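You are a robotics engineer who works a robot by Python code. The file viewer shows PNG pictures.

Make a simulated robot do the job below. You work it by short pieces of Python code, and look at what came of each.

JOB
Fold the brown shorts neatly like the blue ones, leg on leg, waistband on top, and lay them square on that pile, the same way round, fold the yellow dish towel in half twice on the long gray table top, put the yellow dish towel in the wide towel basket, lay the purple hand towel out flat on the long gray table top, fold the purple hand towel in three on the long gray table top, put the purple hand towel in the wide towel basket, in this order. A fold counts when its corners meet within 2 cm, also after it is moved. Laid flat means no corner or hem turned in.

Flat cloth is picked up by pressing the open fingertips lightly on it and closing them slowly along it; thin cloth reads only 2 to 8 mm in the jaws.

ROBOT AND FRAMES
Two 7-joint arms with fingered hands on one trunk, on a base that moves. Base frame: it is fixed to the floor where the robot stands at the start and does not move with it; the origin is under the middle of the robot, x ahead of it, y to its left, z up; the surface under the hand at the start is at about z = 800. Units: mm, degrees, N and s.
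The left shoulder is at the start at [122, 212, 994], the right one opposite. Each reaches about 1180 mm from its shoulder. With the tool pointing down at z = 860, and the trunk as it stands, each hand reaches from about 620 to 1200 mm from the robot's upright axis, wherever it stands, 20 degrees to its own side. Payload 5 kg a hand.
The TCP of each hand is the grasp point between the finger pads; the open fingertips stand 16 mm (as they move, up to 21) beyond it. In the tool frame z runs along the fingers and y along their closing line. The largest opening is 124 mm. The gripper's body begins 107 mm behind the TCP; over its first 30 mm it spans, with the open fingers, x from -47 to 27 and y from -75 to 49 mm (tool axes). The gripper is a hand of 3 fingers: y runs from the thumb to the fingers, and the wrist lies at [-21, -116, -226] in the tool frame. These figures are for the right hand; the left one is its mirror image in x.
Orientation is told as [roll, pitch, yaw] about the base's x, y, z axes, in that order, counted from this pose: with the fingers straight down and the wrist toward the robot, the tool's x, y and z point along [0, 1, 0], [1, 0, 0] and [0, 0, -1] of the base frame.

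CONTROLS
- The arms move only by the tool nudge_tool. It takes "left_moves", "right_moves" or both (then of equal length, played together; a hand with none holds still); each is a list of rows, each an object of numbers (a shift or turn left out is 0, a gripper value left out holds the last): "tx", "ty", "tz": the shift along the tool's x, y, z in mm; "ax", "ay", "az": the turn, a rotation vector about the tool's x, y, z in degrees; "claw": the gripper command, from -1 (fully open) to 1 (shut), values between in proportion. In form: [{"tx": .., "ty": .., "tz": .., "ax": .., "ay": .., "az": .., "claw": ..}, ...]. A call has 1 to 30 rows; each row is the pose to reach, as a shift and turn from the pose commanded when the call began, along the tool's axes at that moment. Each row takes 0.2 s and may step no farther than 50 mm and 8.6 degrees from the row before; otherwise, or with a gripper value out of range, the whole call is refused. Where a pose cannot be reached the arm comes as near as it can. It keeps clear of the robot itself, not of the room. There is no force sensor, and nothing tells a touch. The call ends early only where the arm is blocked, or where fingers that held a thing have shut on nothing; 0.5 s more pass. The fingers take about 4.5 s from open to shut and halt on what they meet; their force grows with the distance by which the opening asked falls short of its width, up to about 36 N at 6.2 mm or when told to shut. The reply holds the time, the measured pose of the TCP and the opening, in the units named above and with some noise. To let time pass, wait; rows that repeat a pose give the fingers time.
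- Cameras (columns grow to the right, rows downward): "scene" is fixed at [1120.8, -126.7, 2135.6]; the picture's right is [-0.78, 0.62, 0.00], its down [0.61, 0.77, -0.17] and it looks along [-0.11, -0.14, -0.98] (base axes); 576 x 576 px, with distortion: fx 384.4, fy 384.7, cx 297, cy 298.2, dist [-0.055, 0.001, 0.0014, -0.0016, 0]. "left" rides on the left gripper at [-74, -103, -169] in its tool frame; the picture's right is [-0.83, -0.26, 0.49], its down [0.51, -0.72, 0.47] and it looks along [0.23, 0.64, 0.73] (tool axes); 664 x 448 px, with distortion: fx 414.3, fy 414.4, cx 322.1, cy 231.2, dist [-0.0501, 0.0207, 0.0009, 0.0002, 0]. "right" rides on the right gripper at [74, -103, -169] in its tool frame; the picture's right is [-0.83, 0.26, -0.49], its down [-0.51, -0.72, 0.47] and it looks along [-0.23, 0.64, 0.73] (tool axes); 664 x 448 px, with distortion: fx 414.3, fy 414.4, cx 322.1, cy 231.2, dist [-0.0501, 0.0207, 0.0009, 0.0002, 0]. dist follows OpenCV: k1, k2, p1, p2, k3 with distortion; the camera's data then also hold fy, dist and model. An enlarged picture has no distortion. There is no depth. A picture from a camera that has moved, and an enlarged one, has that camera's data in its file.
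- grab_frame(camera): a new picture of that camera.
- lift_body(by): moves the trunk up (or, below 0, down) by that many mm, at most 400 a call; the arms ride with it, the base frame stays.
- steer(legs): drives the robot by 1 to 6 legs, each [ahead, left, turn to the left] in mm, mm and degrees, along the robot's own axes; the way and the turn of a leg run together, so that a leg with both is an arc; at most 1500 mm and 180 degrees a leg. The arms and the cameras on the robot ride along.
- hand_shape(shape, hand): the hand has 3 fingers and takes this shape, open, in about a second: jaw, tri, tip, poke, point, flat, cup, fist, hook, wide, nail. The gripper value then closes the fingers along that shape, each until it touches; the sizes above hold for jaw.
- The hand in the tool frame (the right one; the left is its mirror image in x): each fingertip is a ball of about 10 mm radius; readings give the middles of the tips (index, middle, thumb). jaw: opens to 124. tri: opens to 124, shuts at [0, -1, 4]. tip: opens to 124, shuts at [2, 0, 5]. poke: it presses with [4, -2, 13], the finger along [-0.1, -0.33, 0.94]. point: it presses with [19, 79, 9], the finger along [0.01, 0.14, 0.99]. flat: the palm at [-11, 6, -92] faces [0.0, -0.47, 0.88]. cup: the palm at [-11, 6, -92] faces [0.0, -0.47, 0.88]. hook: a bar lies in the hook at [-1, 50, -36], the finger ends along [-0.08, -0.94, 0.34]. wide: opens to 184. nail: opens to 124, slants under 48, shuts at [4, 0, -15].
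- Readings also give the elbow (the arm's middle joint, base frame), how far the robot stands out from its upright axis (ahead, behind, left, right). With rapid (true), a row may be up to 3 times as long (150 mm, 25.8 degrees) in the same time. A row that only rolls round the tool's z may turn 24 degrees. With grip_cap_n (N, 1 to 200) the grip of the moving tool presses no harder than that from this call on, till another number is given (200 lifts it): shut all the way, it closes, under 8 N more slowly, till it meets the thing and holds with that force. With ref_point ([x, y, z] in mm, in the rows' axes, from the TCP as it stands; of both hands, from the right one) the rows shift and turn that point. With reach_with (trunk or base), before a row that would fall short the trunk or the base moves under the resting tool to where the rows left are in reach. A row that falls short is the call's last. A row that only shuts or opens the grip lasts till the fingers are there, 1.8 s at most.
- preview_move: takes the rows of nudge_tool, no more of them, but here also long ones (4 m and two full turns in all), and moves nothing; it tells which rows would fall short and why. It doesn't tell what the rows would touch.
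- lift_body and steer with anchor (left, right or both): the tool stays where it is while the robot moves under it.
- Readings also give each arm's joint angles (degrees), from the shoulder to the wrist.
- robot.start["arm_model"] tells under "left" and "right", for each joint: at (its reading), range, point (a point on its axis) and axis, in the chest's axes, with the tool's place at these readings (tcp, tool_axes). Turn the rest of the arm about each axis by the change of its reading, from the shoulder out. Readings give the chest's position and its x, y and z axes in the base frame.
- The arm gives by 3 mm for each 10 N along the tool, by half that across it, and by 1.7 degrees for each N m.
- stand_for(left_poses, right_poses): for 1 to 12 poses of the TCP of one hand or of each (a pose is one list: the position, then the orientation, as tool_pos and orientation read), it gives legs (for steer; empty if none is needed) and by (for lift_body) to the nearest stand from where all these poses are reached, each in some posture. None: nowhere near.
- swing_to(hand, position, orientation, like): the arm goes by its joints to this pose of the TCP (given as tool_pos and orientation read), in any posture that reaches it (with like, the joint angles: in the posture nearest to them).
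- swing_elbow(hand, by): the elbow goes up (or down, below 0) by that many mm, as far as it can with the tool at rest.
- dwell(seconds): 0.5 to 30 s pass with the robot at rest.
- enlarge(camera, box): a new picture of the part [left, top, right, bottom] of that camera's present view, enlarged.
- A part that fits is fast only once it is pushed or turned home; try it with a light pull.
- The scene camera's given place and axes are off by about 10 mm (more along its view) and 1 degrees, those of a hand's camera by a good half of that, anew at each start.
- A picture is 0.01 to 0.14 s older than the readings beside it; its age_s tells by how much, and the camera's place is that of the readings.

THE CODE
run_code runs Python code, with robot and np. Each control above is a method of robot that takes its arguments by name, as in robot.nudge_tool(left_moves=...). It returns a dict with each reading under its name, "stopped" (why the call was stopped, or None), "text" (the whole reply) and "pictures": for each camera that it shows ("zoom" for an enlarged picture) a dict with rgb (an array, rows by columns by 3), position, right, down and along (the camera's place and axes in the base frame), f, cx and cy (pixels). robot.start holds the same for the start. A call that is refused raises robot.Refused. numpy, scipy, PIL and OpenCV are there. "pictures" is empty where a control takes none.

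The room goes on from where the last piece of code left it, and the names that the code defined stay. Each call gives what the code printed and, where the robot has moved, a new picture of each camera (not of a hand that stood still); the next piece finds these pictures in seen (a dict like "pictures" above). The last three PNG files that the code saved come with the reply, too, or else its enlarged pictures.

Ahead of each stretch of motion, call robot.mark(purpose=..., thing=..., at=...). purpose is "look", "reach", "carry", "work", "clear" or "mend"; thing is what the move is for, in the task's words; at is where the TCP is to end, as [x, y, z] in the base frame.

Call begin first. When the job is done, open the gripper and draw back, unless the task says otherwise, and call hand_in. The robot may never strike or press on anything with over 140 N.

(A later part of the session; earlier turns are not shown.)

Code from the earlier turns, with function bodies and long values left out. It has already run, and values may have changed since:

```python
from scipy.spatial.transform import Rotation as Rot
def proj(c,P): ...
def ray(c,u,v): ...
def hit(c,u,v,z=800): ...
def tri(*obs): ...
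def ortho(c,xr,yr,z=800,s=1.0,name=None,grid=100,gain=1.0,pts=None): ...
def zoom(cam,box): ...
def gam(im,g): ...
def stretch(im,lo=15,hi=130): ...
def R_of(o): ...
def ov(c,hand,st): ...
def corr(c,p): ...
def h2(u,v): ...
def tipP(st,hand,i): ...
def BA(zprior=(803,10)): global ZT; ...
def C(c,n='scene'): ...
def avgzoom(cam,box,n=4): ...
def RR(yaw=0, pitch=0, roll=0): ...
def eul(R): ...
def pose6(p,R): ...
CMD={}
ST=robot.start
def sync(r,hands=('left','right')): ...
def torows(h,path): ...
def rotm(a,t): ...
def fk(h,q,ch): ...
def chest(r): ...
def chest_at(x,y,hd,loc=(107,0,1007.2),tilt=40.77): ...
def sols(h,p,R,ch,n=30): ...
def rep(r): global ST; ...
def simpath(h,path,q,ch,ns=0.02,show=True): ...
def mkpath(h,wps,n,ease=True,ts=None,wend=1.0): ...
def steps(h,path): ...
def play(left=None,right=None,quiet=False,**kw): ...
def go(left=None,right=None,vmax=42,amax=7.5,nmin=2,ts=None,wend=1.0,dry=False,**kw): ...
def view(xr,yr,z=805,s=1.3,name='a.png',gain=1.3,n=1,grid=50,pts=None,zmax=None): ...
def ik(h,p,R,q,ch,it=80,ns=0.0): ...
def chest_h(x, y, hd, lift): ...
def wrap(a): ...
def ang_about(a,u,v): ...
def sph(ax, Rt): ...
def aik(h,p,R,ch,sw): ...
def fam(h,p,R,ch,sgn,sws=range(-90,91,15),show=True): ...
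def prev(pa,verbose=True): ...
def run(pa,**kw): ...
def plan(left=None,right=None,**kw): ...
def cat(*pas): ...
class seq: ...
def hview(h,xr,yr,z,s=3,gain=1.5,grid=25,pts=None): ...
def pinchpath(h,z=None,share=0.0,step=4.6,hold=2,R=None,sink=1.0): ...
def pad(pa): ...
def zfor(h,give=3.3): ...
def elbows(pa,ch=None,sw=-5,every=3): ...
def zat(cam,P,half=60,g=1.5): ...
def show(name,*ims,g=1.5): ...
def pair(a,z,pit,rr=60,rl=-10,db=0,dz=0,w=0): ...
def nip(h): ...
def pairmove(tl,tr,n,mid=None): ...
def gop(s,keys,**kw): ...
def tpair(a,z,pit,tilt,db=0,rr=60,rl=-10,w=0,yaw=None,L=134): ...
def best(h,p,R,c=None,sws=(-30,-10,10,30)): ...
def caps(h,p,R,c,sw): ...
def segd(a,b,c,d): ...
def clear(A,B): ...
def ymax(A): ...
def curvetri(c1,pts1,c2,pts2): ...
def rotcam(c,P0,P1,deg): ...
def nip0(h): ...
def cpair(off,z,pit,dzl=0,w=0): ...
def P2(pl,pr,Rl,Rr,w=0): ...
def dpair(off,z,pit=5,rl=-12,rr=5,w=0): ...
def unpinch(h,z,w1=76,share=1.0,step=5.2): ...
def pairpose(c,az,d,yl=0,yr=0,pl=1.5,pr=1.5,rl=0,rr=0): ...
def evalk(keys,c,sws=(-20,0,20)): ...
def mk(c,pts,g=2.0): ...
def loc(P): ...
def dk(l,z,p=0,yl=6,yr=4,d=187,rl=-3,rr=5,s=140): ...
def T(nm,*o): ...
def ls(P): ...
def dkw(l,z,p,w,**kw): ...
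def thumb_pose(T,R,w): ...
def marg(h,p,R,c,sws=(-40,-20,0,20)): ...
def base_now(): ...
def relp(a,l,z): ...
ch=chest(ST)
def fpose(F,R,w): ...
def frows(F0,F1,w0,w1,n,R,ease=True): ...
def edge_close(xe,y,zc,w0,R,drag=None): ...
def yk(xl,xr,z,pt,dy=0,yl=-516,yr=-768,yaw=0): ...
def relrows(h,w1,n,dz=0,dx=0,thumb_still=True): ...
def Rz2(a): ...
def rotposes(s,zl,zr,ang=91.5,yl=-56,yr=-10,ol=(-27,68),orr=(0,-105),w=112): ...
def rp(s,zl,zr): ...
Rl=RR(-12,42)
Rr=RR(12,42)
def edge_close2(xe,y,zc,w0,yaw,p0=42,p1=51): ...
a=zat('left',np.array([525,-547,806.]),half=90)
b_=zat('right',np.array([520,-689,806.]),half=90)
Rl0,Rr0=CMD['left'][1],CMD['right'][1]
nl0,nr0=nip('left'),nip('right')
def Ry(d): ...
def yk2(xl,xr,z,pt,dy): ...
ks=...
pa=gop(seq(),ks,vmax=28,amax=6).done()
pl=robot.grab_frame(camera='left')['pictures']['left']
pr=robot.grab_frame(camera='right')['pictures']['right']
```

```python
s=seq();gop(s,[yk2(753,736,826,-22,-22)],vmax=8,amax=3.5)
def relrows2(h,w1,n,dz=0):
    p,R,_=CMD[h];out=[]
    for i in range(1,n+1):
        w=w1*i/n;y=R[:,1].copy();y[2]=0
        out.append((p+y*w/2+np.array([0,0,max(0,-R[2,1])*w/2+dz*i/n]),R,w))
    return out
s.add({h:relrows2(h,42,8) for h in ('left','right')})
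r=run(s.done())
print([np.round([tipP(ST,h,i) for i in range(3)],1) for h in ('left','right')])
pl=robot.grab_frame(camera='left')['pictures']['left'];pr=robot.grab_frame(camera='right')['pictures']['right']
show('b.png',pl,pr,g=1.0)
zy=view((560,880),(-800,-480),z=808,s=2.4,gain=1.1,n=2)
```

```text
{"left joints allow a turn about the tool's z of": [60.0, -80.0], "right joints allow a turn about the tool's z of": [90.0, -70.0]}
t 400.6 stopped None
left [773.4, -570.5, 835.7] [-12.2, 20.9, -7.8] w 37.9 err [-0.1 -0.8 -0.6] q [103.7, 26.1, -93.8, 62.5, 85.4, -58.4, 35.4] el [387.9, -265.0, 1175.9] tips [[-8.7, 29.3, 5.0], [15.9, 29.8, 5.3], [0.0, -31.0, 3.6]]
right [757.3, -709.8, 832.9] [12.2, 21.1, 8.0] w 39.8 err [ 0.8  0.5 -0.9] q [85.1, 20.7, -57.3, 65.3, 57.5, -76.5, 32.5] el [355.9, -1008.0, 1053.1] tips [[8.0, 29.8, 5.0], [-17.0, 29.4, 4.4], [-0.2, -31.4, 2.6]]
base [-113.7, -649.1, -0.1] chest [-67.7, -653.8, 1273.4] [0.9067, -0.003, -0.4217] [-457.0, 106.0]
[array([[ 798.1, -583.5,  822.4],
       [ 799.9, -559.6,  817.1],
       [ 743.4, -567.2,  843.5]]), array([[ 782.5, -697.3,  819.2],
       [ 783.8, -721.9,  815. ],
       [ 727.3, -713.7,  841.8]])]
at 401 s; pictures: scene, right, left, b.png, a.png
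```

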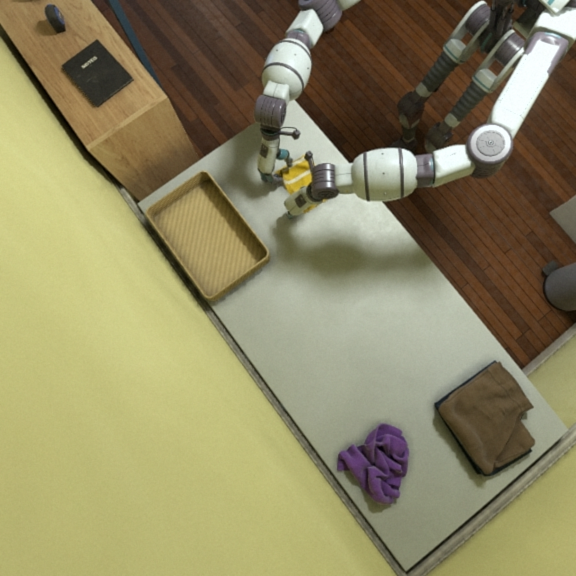

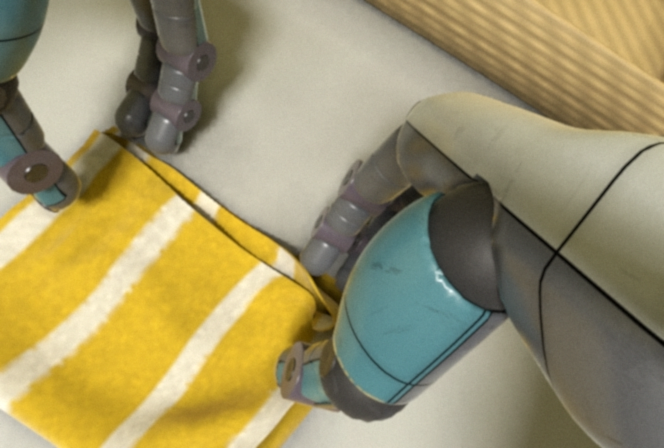

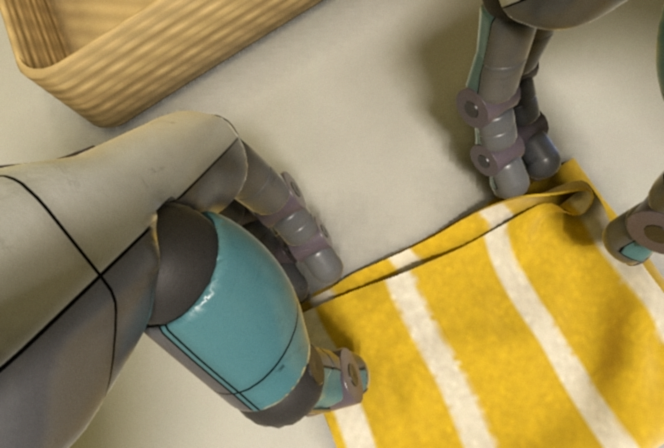

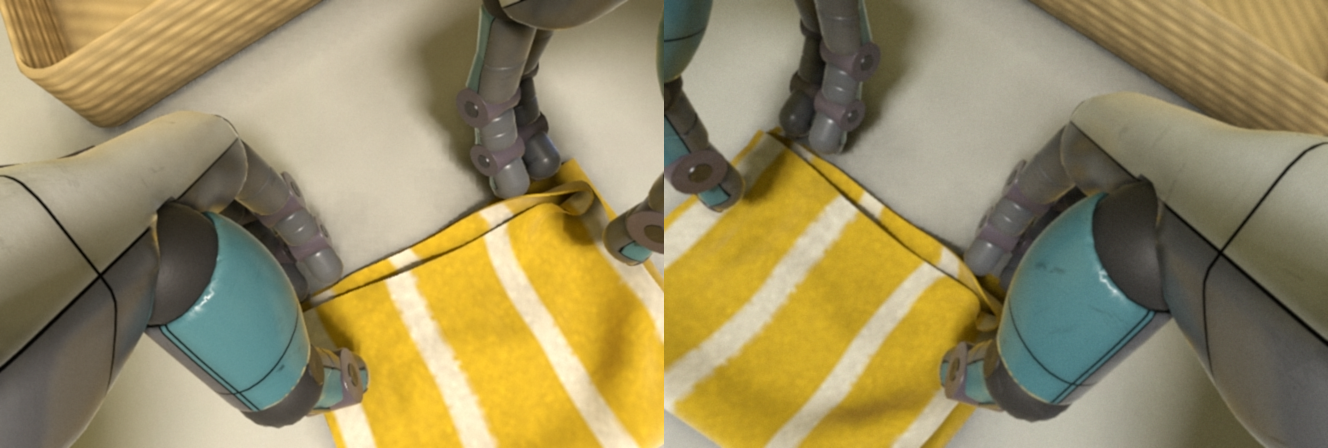

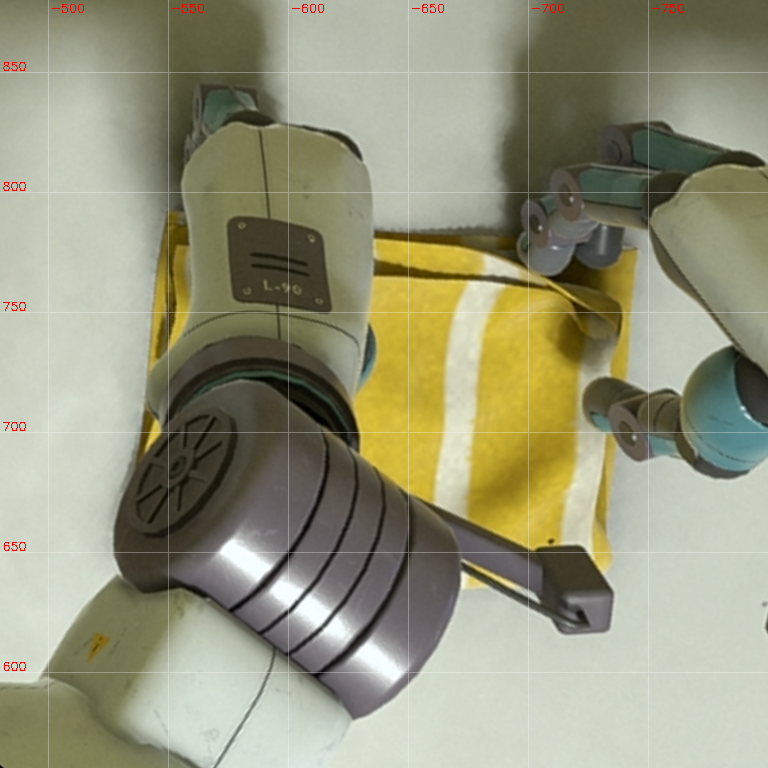

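```python
zl=C(zoom('left',[490,140,640,250]),'left');zr=C(zoom('right',[250,250,400,360]),'right')
P=np.array([755,-735,820.]);zs=zat('scene',P,half=16)
show('b.png',zl,zr,g=1.3);show('a.png',zs,g=1.2)
```

```text
at 401 s; pictures: b.png, a.png
```

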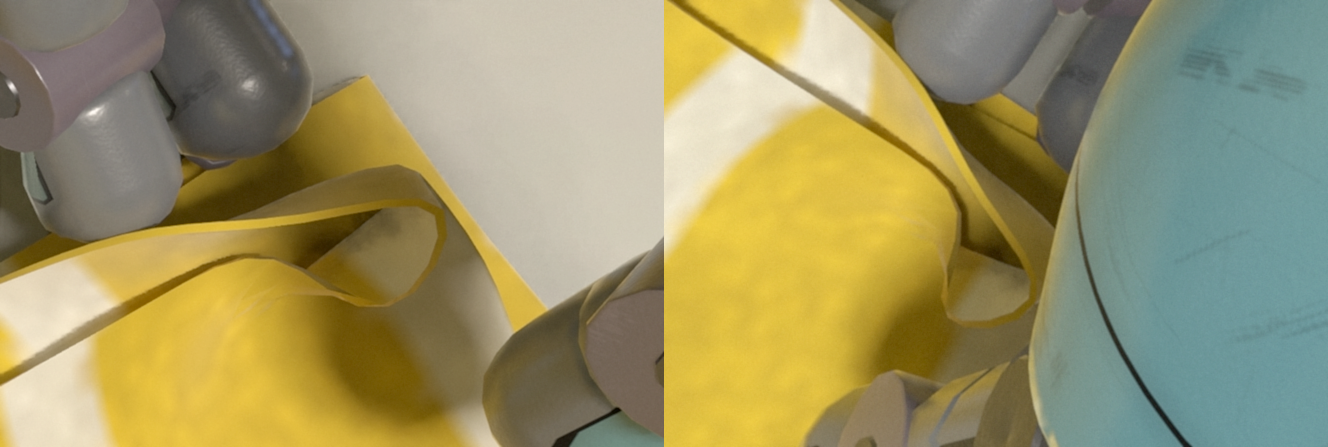

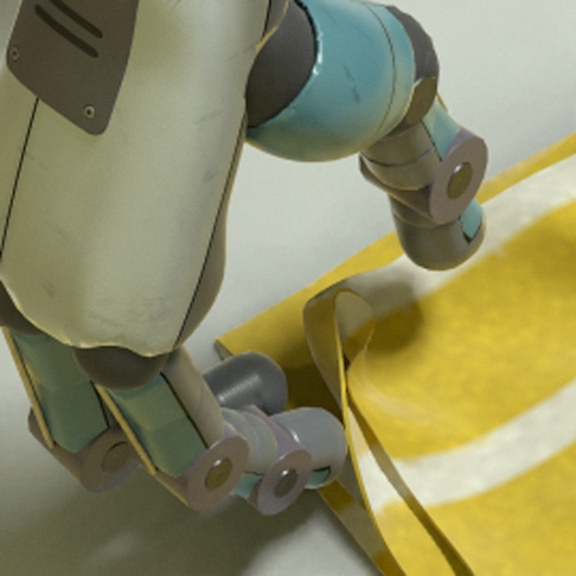

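```python
for nm,o in [('tip',[(zl,443,215),(zr,1033-664,300),(zs,340,288)]),('inner',[(zl,385,304),(zr,970-664,325),(zs,375,322)]),('bottom corner',[(zl,365,76),(zs,218,343)])]:
    P,e=tri(*o);print(nm,P.round(1),e)
```

```text
tip [ 754.  -718.3  841.6] [3.9, 1.4, 2.7]
inner [ 749.  -713.8  826.2] [4.3, 2.2, 2.6]
bottom corner [ 779.8 -737.1  816.6] [2.7, 2.7]
at 401 s; pictures: none, as the robot has not moved
```

```python
Rq=RR(8,6,6)
tr=[thumb_pose([735,-716,840],RR(8,-6,9),42),thumb_pose([755,-719,834],Rq,42),thumb_pose([772,-721,823],Rq,42),thumb_pose([786,-722,820],Rq,42),thumb_pose([800,-724,850],Rq,42)]
pl_=CMD['left'][0]
s=seq().go(right=tr,left=[(pl_+[3,6,30],RR(-6,-12,-10),42),(np.array([740,-500,900.]),RR(-8,10,-6),60)],vmax=14)
s.go(right=[(np.array([700,-790,905.]),RR(8,22,4),60)],left=[(np.array([690,-490,905.]),RR(-8,22,-4),60)],vmax=35)
r=run(s.done())
pl=robot.grab_frame(camera='left')['pictures']['left'];pr=robot.grab_frame(camera='right')['pictures']['right']
show('b.png',pl,pr,g=1.0)
zy=view((580,860),(-800,-490),z=810,s=2.8,gain=1.1,n=4)
```

```text
{"left joints allow a turn about the tool's z of": [60.0, -120.0], "right joints allow a turn about the tool's z of": [90.0, -220.0]}
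t 405.7 stopped None
left [690.2, -490.4, 905.0] [-4.1, -22.4, -7.8] w 58.8 err [ 0.2 -0.4  0. ] q [98.0, 53.6, -93.3, 109.8, 14.9, -46.8, 82.2] el [251.0, -79.0, 1171.0] tips [[-9.3, 38.6, 4.9], [16.1, 40.0, 4.5], [0.5, -40.2, 2.9]]
right [700.7, -789.5, 904.5] [3.7, -22.2, 8.2] w 58.6 err [ 0.7  0.5 -0.5] q [68.8, 43.7, -54.5, 108.0, 17.7, -55.1, 54.3] el [217.0, -1176.0, 1015.0] tips [[9.8, 40.4, 5.0], [-16.4, 39.6, 5.1], [-0.3, -40.5, 3.3]]
base [-113.7, -649.1, -0.1] chest [-67.8, -653.8, 1273.3] [0.9067, -0.0029, -0.4217] [-457.0, 106.0]
at 406 s; pictures: scene, right, left, b.png, a.png
```

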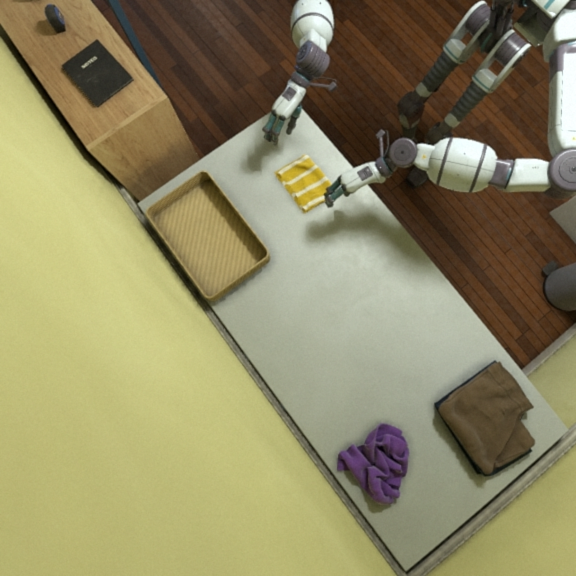

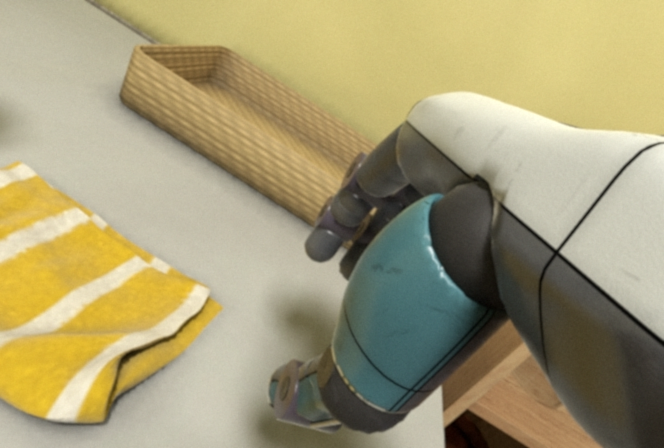

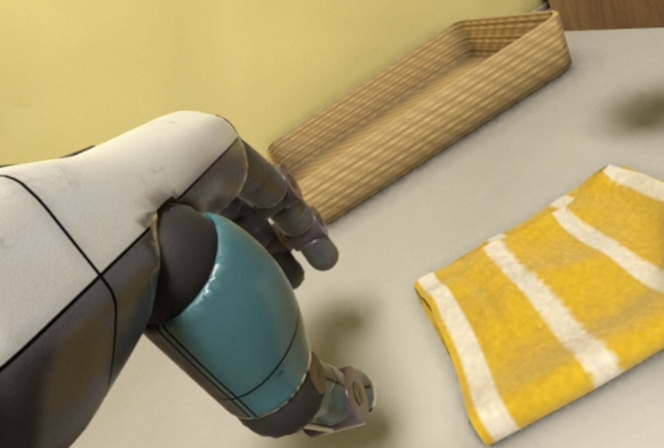

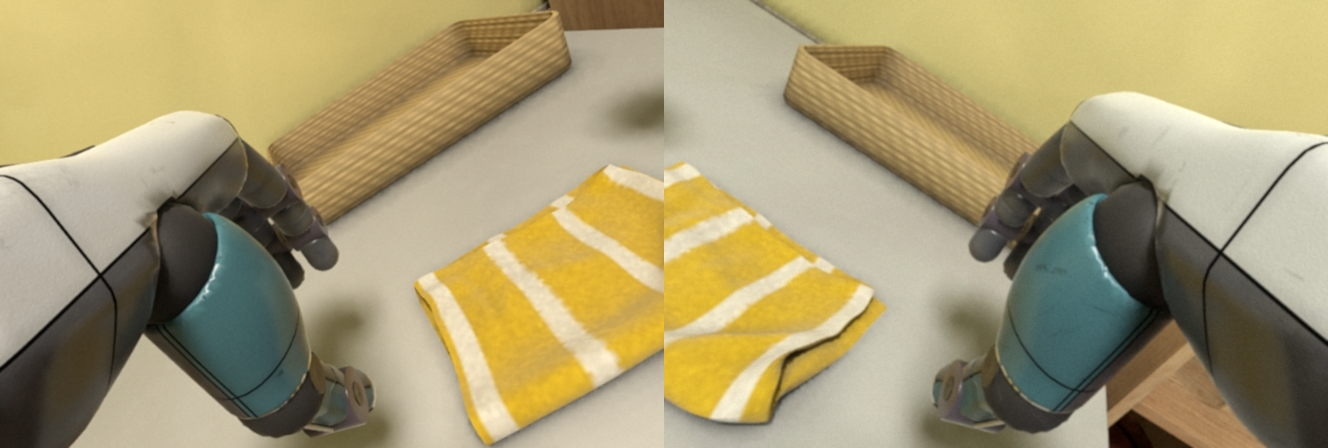

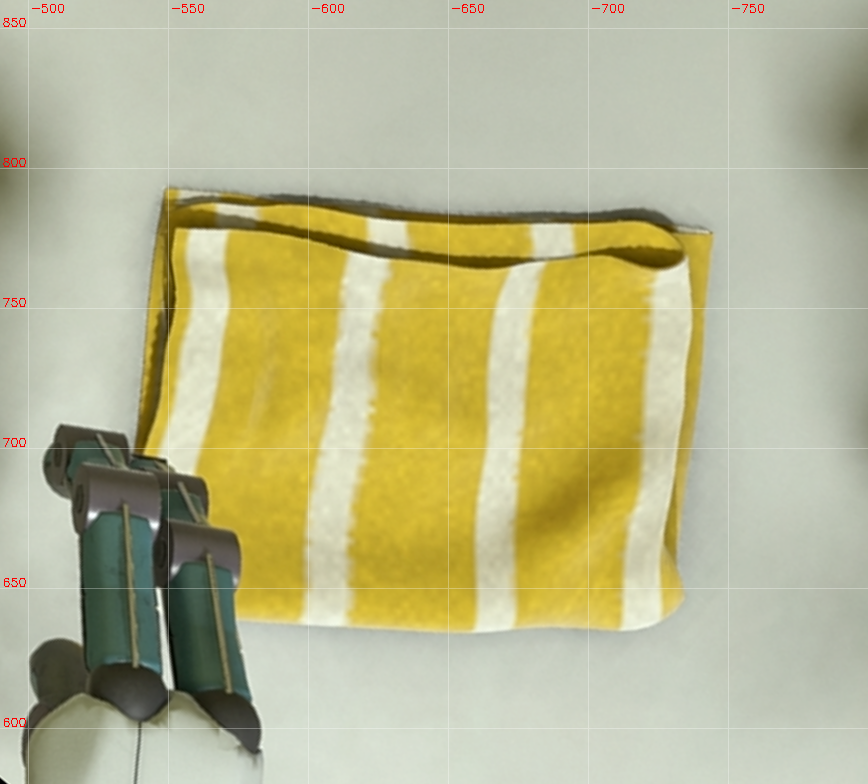

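```python
zl1=C(zoom('left',[395,255,470,305]),'left');zl2=C(zoom('left',[575,145,650,195]),'left')
zr1=C(zoom('right',[165,270,240,320]),'right');zr2=C(zoom('right',[0,145,75,195]),'right')
zs1=zat('scene',np.array([785,-552,812.]),half=8);zs2=zat('scene',np.array([772,-735,812.]),half=8)
show('a.png',zl1,zs1,g=1.1);show('b.png',zr1,zs2,g=1.1);show('c.png',zr2,zl2,g=1.1)
```

```text
at 406 s; pictures: a.png, b.png, c.png
```

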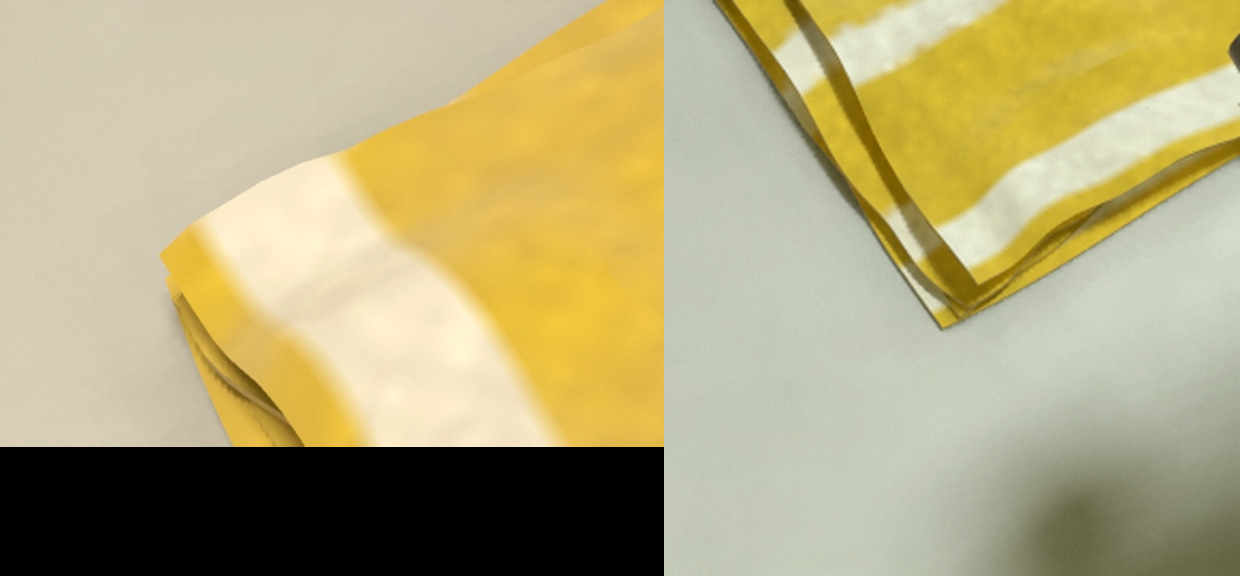

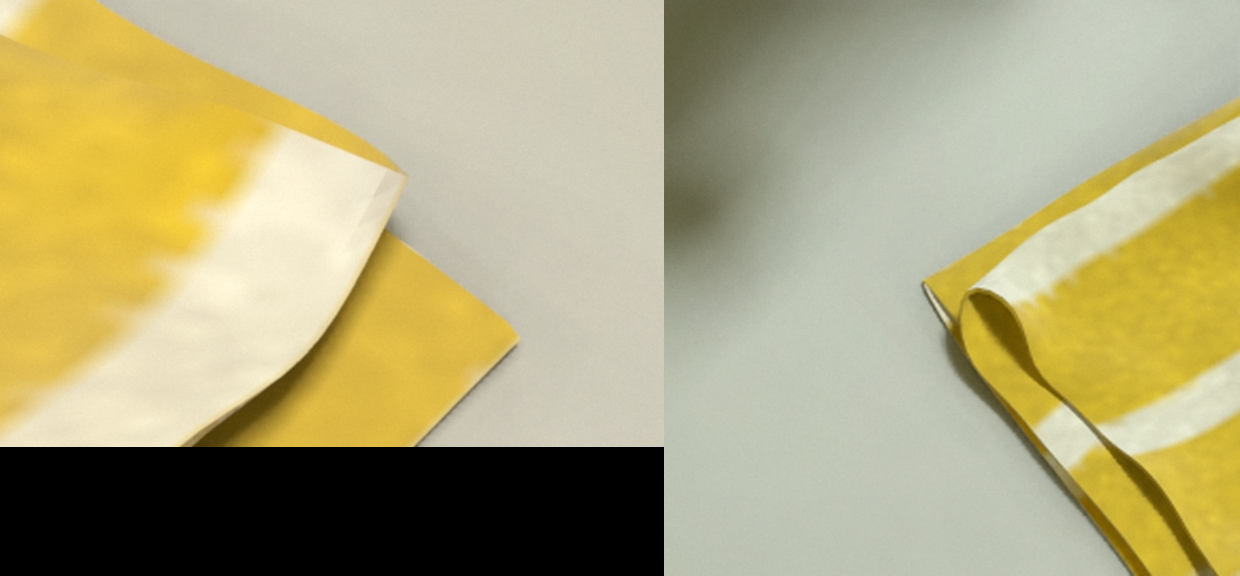

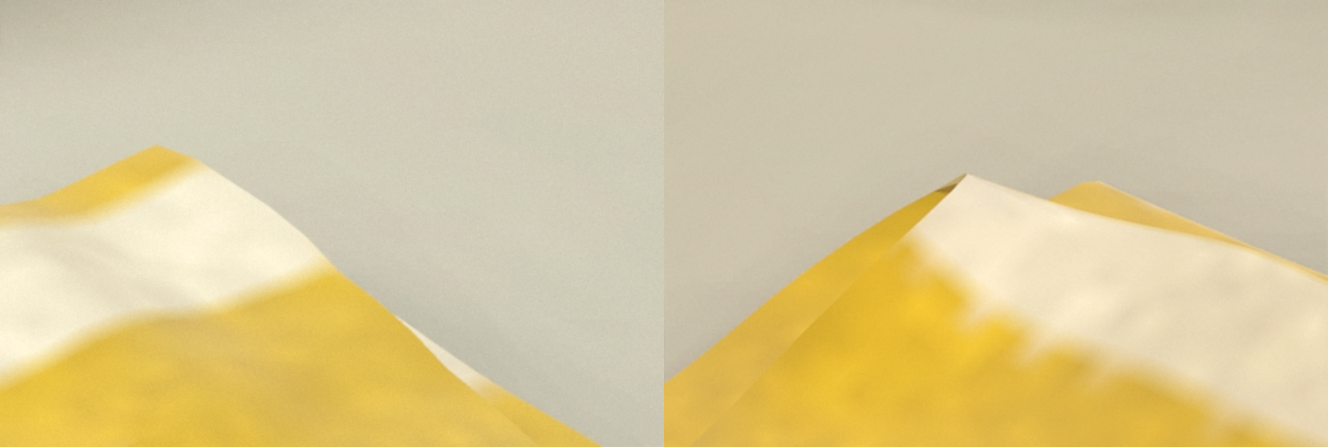

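```python
Q={}
for nm,o in [('L top',[(zl1,160,257),(zr2,157,145),(zs1,978-664,287)]),('L bot',[(zl1,166,286),(zs1,942-664,328)]),('R top',[(zr1,405,176),(zl2,967-664,175),(zs2,972-664,289)]),('R bot',[(zr1,519,340),(zl2,1100-664,181),(zs2,921-664,283)])]:
    P,e=tri(*o);Q[nm]=P;print(nm,P.round(1),e)
print((Q['L top']-Q['L bot']).round(1),(Q['R top']-Q['R bot']).round(1))
zy=view((940,1290),(-950,-460),z=808,s=1.8,gain=1.3,n=2)
```

```text
L top [ 780.7 -547.8  815.2] [4.2, 3.5, 2.3]
L bot [ 792.1 -547.   807.5] [2.7, 2.7]
R top [ 772.6 -726.5  817.9] [3.5, 5.7, 4.2]
R bot [ 778.  -742.3  804.4] [3.6, 5.5, 4.2]
[-11.4  -0.8   7.8] [-5.4 15.9 13.6]
at 406 s; pictures: a.png
```

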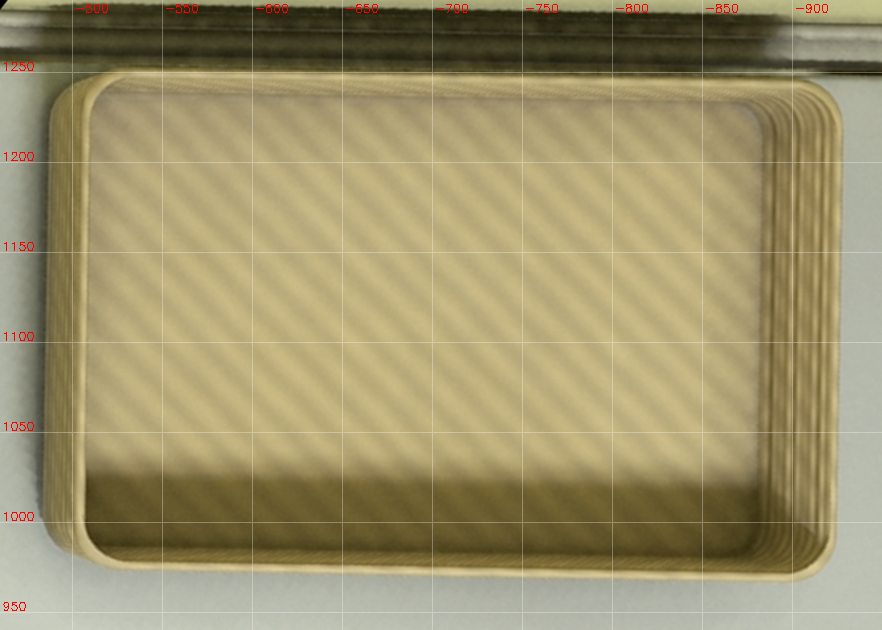

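```python
robot.mark(purpose='work',thing='yellow dish towel',at=[745,-712,822])
Rq=RR(12,-8,0)
def fp2(F,R,w): return fpose(F,R,w)
s=seq().go(right=[fp2([760,-735,865],RR(10,2),56),fp2([768,-704,832],Rq,50)],vmax=30).go(right=[fp2([771,-709,818],Rq,50),fp2([773,-712,813],Rq,50)],vmax=7)
r=run(s.done())
print(np.round([tipP(ST,'right',i) for i in range(3)],1))
Rl=RR(-12,42);Rr=RR(12,42)
pa=plan(right=[fp2([768,-712,845],RR(12,0),56),fp2([650,-715,925],RR(12,30),80)],left=[fp2([680,-500,930],RR(-10,26),70),fp2([640,-540,935],RR(-12,30),80)],ts=[0.25,1])
r=run(pa)
zl2=zat('left',np.array([775,-735,812.]),half=25);zr1=zat('right',np.array([775,-735,812.]),half=25);zs2=zat('scene',np.array([772,-735,812.]),half=8)
show('b.png',zl2,zr1,zs2,g=1.1)
zy=view((580,860),(-800,-490),z=810,s=2.8,gain=1.1,n=4)
```

```text
{"right joints allow a turn about the tool's z of": [120.0, -100.0]}
t 408.0 stopped None
left [690.0, -490.5, 904.9] [-4.1, -22.3, -7.8] w 58.8 err [ 0.  -0.5 -0.1] q [98.1, 53.6, -93.3, 109.9, 15.1, -46.8, 82.1] el [251.0, -79.0, 1171.0] tips [[-9.3, 38.6, 4.9], [16.1, 40.0, 4.5], [0.5, -40.2, 2.9]]
right [739.8, -718.4, 823.0] [-0.1, 7.8, 12.0] w 49.2 err [0.  0.7 0.4] q [82.0, 26.1, -62.1, 80.6, 42.5, -71.5, 35.3] el [330.9, -1049.0, 1037.1] tips [[9.1, 33.9, 4.9], [-16.1, 33.4, 5.1], [-0.5, -35.0, 3.9]]
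base [-113.7, -649.1, -0.1] chest [-67.9, -653.7, 1272.7] [0.9064, -0.0029, -0.4225] [-457.0, 106.0]
[[ 770.1 -702.7  813.5]
 [ 774.8 -727.4  813.4]
 [ 705.5 -726.2  823.9]]
{"left joints allow a turn about the tool's z of": [80.0, -80.0], "right joints allow a turn about the tool's z of": [110.0, -70.0]}
t 409.9 stopped None
left [594.5, -530.9, 913.8] [0.3, -30.0, -12.0] w 78.7 err [-0.8 -0.4 -0.4] q [91.4, 55.9, -92.8, 125.1, -3.1, -58.6, 87.9] el [225.0, -66.8, 1145.0] tips [[-7.6, 48.7, 5.5], [16.0, 50.2, 5.1], [0.0, -50.9, 3.6]]
right [605.7, -724.1, 903.1] [-0.1, -30.0, 11.9] w 78.4 err [ 0.4  0.4 -1.1] q [61.5, 43.0, -57.8, 121.9, -2.1, -61.4, 62.4] el [185.0, -1170.0, 978.2] tips [[9.0, 49.2, 4.7], [-15.6, 49.7, 4.2], [-0.1, -50.0, 3.6]]
base [-113.7, -649.1, -0.1] chest [-67.9, -654.0, 1273.2] [0.9068, -0.0029, -0.4216] [-457.0, 106.0]
at 410 s; pictures: scene, right, left, b.png, a.png
```

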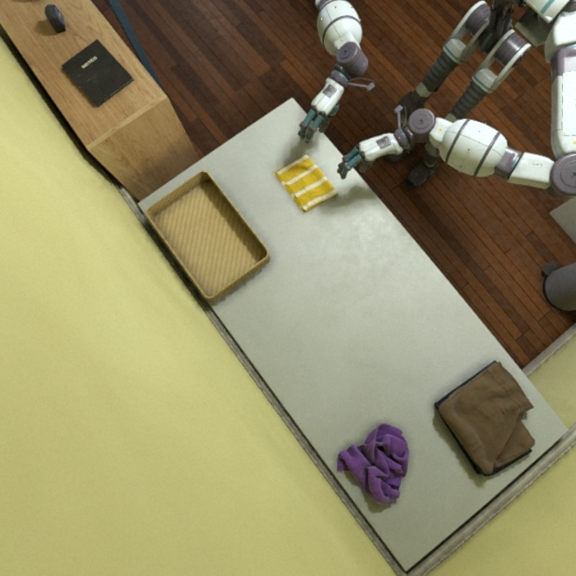

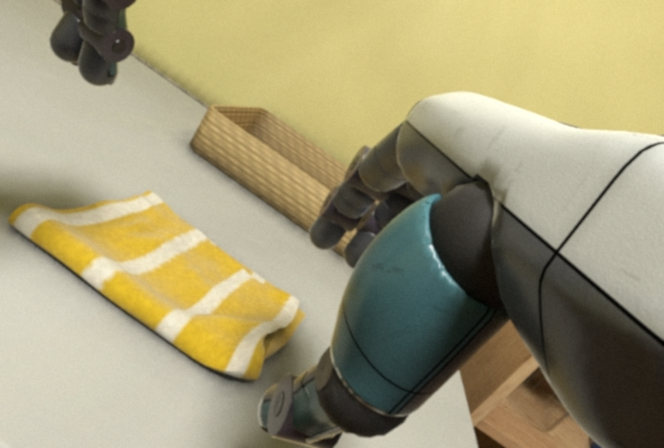

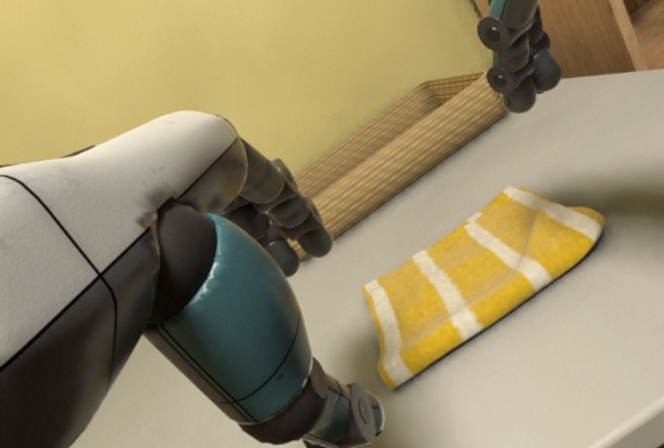

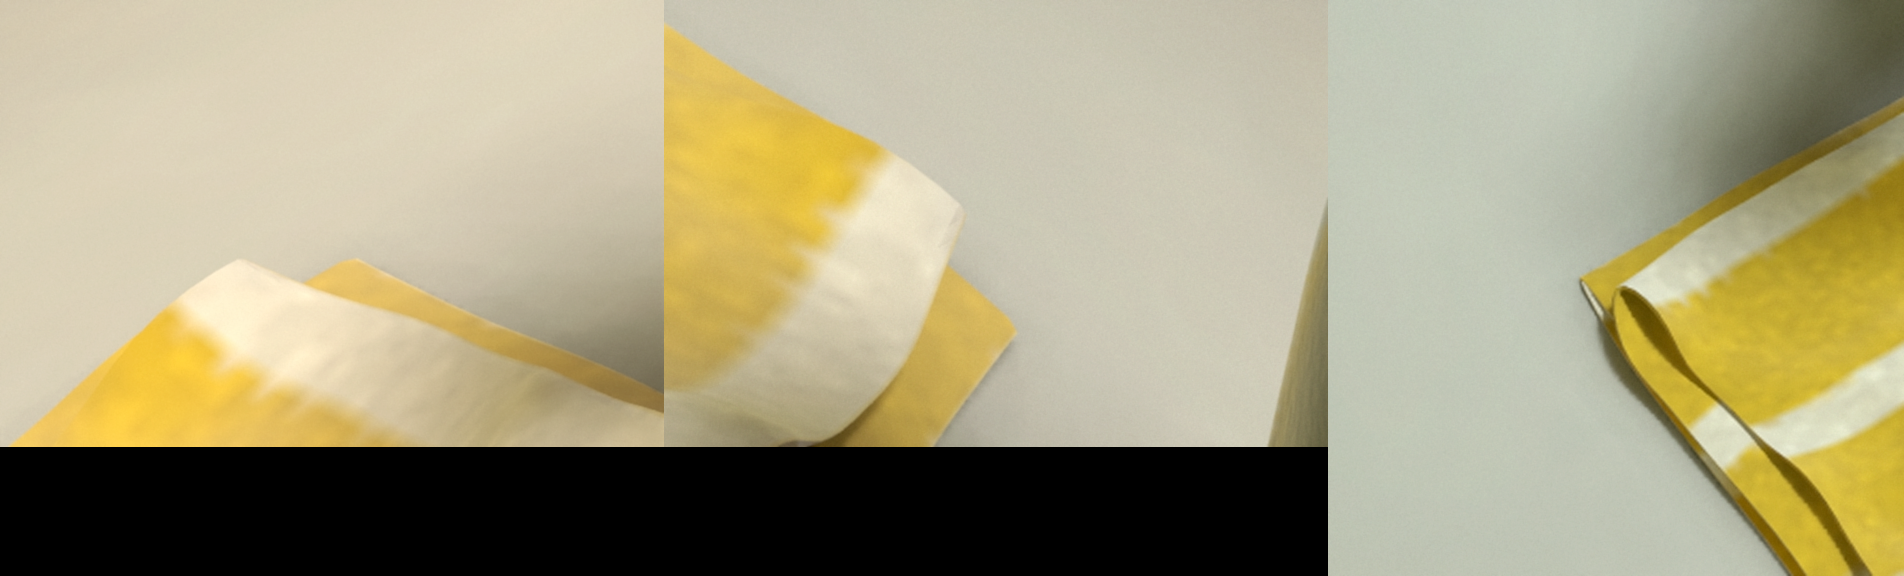

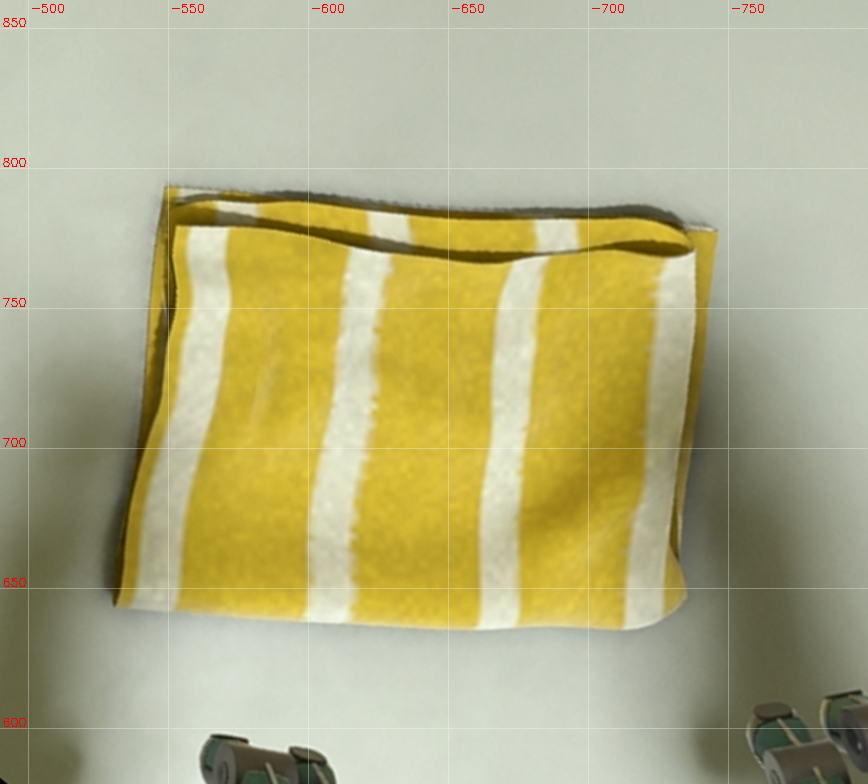

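```python
Pt,e=tri((zl2,243,259),(zr1,964-664,210),(zs2,1620-1328,288));print(Pt.round(1),e)
Pb,e=tri((zl2,358,259),(zr1,1016-664,333),(zs2,1581-1328,280));print(Pb.round(1),e,(Pt-Pb).round(1),np.linalg.norm(Pt-Pb))
```

```text
[ 774.  -730.   814.4] [5.3, 2.8, 4.8]
[ 777.8 -743.3  803.7] [5.3, 2.9, 4.7] [-3.8 13.2 10.7] 17.46003036256725
at 410 s; pictures: none, as the robot has not moved
```

```python
robot.mark(purpose='reach',thing='yellow dish towel',at=[632,-536,820])
FL=np.array([682,-555,813.]);FR=np.array([677,-700,811.])
kl=fpose(FL,RR(-20,-3),86);kr=fpose(FR,RR(20,-3),86)
print(evalk([(kl,kr),(fpose([620,-555,813],RR(-20,4),86),fpose([617,-700,811],RR(20,4),86)),(fpose([541,-555,813],RR(-20,42),86),fpose([538,-700,811],RR(20,42),86))],ch))
s=seq().go(left=[fpose(FL+[-8,0,50],RR(-19,3),86),fpose(FL+[0,0,14],RR(-20,-3),86)],right=[fpose(FR+[-8,0,50],RR(19,3),86),fpose(FR+[0,0,14],RR(20,-3),86)]).go(left=[kl],right=[kr],vmax=7)
r=run(s.done())
print([np.round([tipP(ST,h,i) for i in range(3)],1) for h in ('left','right')])
pl=robot.grab_frame(camera='left')['pictures']['left'];pr=robot.grab_frame(camera='right')['pictures']['right']
show('b.png',pl,pr,g=1.0)
zy=view((560,840),(-800,-490),z=812,s=2.8,gain=1.1,n=2)
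```

```text
[(41, 41, 66, -57, -127), (28, 29, 80, -21, -91), (23, 23, 104, 10, -59)]
{"left joints allow a turn about the tool's z of": [200.0, -130.0], "right joints allow a turn about the tool's z of": [70.0, -200.0]}
t 412.5 stopped None
left [632.7, -537.4, 823.0] [0.2, 2.2, -20.0] w 85.0 err [ 0.2 -0.4  2.4] q [104.6, 44.9, -102.6, 103.4, 47.8, -49.2, 56.4] el [307.9, -130.0, 1192.0] tips [[-8.5, 51.6, 4.7], [16.7, 51.6, 4.8], [0.5, -53.1, 3.4]]
right [628.0, -717.5, 819.4] [-0.4, 2.6, 20.0] w 85.7 err [0.5 0.5 0.8] q [75.7, 36.6, -64.6, 102.6, 38.3, -69.0, 40.0] el [271.0, -1126.0, 1022.0] tips [[9.1, 52.3, 5.3], [-15.7, 52.1, 4.2], [0.0, -53.3, 4.4]]
base [-113.7, -649.1, -0.1] chest [-68.8, -653.8, 1273.3] [0.907, -0.003, -0.421] [-457.0, 106.0]
[array([[ 678.1, -562.9,  816.3],
       [ 686.7, -539.3,  816.3],
       [ 582.9, -518.7,  821.6]]), array([[ 673.8, -691.2,  811.7],
       [ 682.1, -714.5,  813. ],
       [ 577.8, -735.8,  817.4]])]
at 413 s; pictures: scene, right, left, b.png, a.png
```

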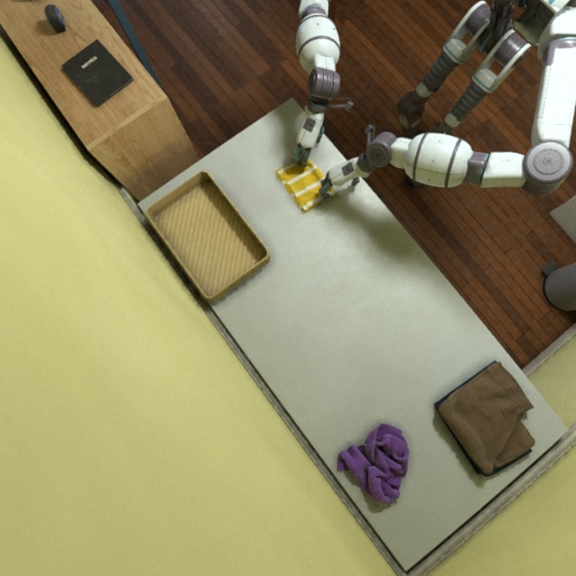

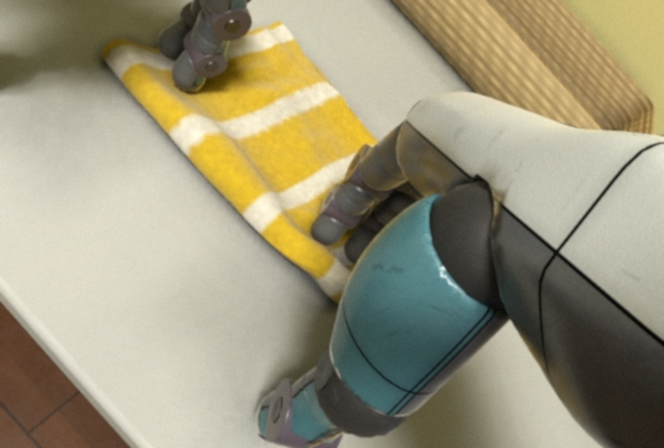

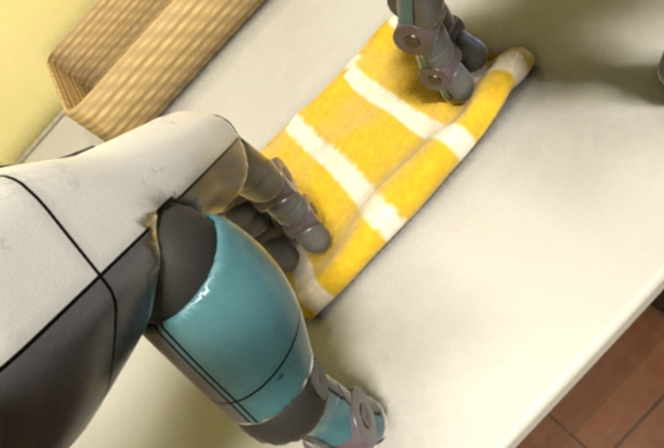

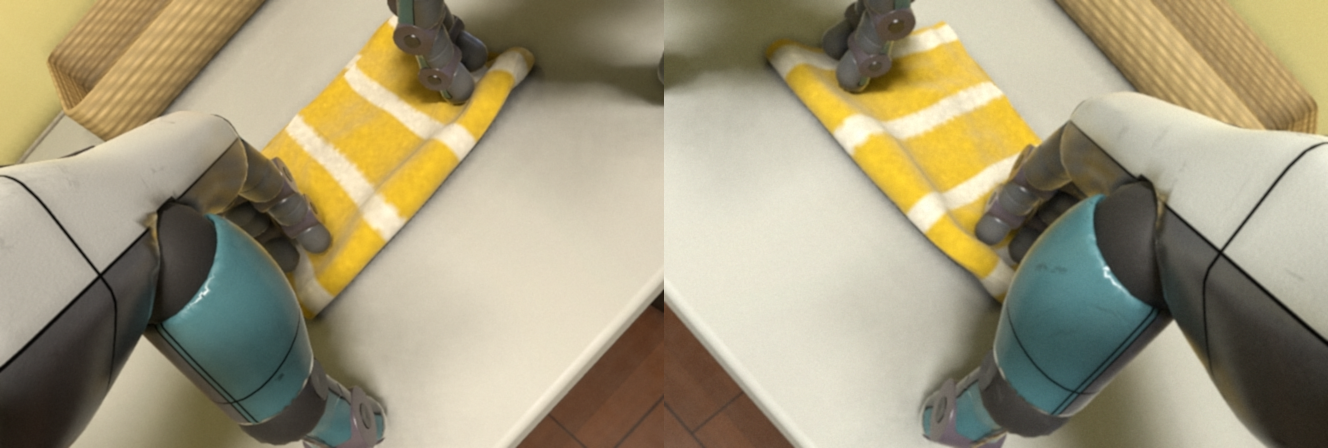

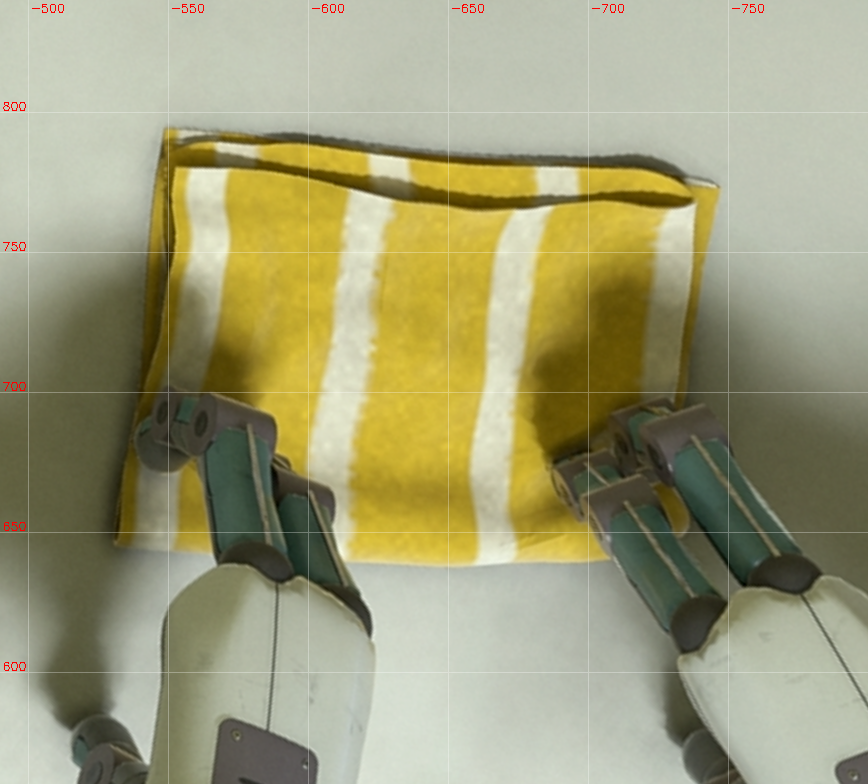

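```python
robot.mark(purpose='work',thing='yellow dish towel',at=[527,-552,812])
def dragrows(F0,xe,z0,z1,yaw,w,n,x_tip=628,y1=None):
    rows=[];u=np.arange(1,n+1)/n;ss=0.6*u+0.4*(3*u*u-2*u**3)
    for s_ in ss:
        x=F0[0]+(xe-F0[0])*s_;pt=np.interp(x,[xe+4,x_tip],[42,-3]);z=z0+(z1-z0)*(pt+3)/45
        y=F0[1] if y1 is None else F0[1]+(y1-F0[1])*s_
        rows.append(fpose([x,y,z],RR(yaw,pt),w))
    return rows
pa={'left':[fpose([682,-555,813],RR(-20,-3),86)]+dragrows(FL,543,813,809,-20,86,14,626),'right':[fpose([677,-700,809],RR(20,-3),86)]+dragrows(FR,540,809,805.3,20,86,14,623)}
print(steps('left',pa['left']));print([np.round(k[0]+k[1]@np.array([0,-53.5,3.5]))[[0,2]].tolist() for k in pa['left']])
r=run(pa)
print([np.round([tipP(ST,h,i) for i in range(3)],1) for h in ('left','right')])
pl=robot.grab_frame(camera='left')['pictures']['left'];pr=robot.grab_frame(camera='right')['pictures']['right']
show('b.png',pl,pr,g=1.0)
zy=view((460,720),(-800,-490),z=810,s=2.8,gain=1.1,n=2)
```

```text
(np.float64(14.062226248776788), np.float64(6.763534708639335))
[[582.0, 820.0], [575.0, 820.0], [567.0, 820.0], [558.0, 820.0], [547.0, 820.0], [536.0, 820.0], [524.0, 818.0], [513.0, 805.0], [502.0, 792.0], [493.0, 779.0], [486.0, 768.0], [480.0, 757.0], [476.0, 748.0], [473.0, 741.0], [468.0, 739.0]]
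{"left joints allow a turn about the tool's z of": [280.0, -150.0], "right joints allow a turn about the tool's z of": [180.0, -110.0]}
t 416.1 stopped None
left [503.4, -541.0, 780.1] [0.4, -42.7, -20.2] w 84.2 err [ 0.4 -0.6  3. ] q [66.7, 57.0, -91.8, 120.4, -49.3, -52.0, 107.9] el [145.1, -60.8, 1047.0] tips [[-9.2, 53.2, 3.4], [14.7, 52.3, 5.3], [-0.1, -54.2, 3.9]]
right [500.2, -713.9, 776.2] [-0.6, -42.6, 20.3] w 87.4 err [0.2 0.7 2.8] q [35.0, 43.9, -53.6, 119.8, -42.7, -38.7, 79.6] el [33.1, -1177.2, 909.2] tips [[8.5, 54.0, 5.6], [-15.8, 53.1, 3.9], [0.0, -53.3, 4.4]]
base [-113.7, -649.1, -0.1] chest [-68.8, -653.9, 1273.0] [0.9069, -0.003, -0.4213] [-457.0, 106.0]
[array([[ 539.1, -563.9,  813.6],
       [ 547.9, -541.7,  811.7],
       [ 468.5, -528.2,  740.5]]), array([[ 538.2, -690.9,  808.6],
       [ 544.7, -714.3,  809.4],
       [ 466.2, -726.5,  736.9]])]
at 416 s; pictures: scene, right, left, b.png, a.png
```

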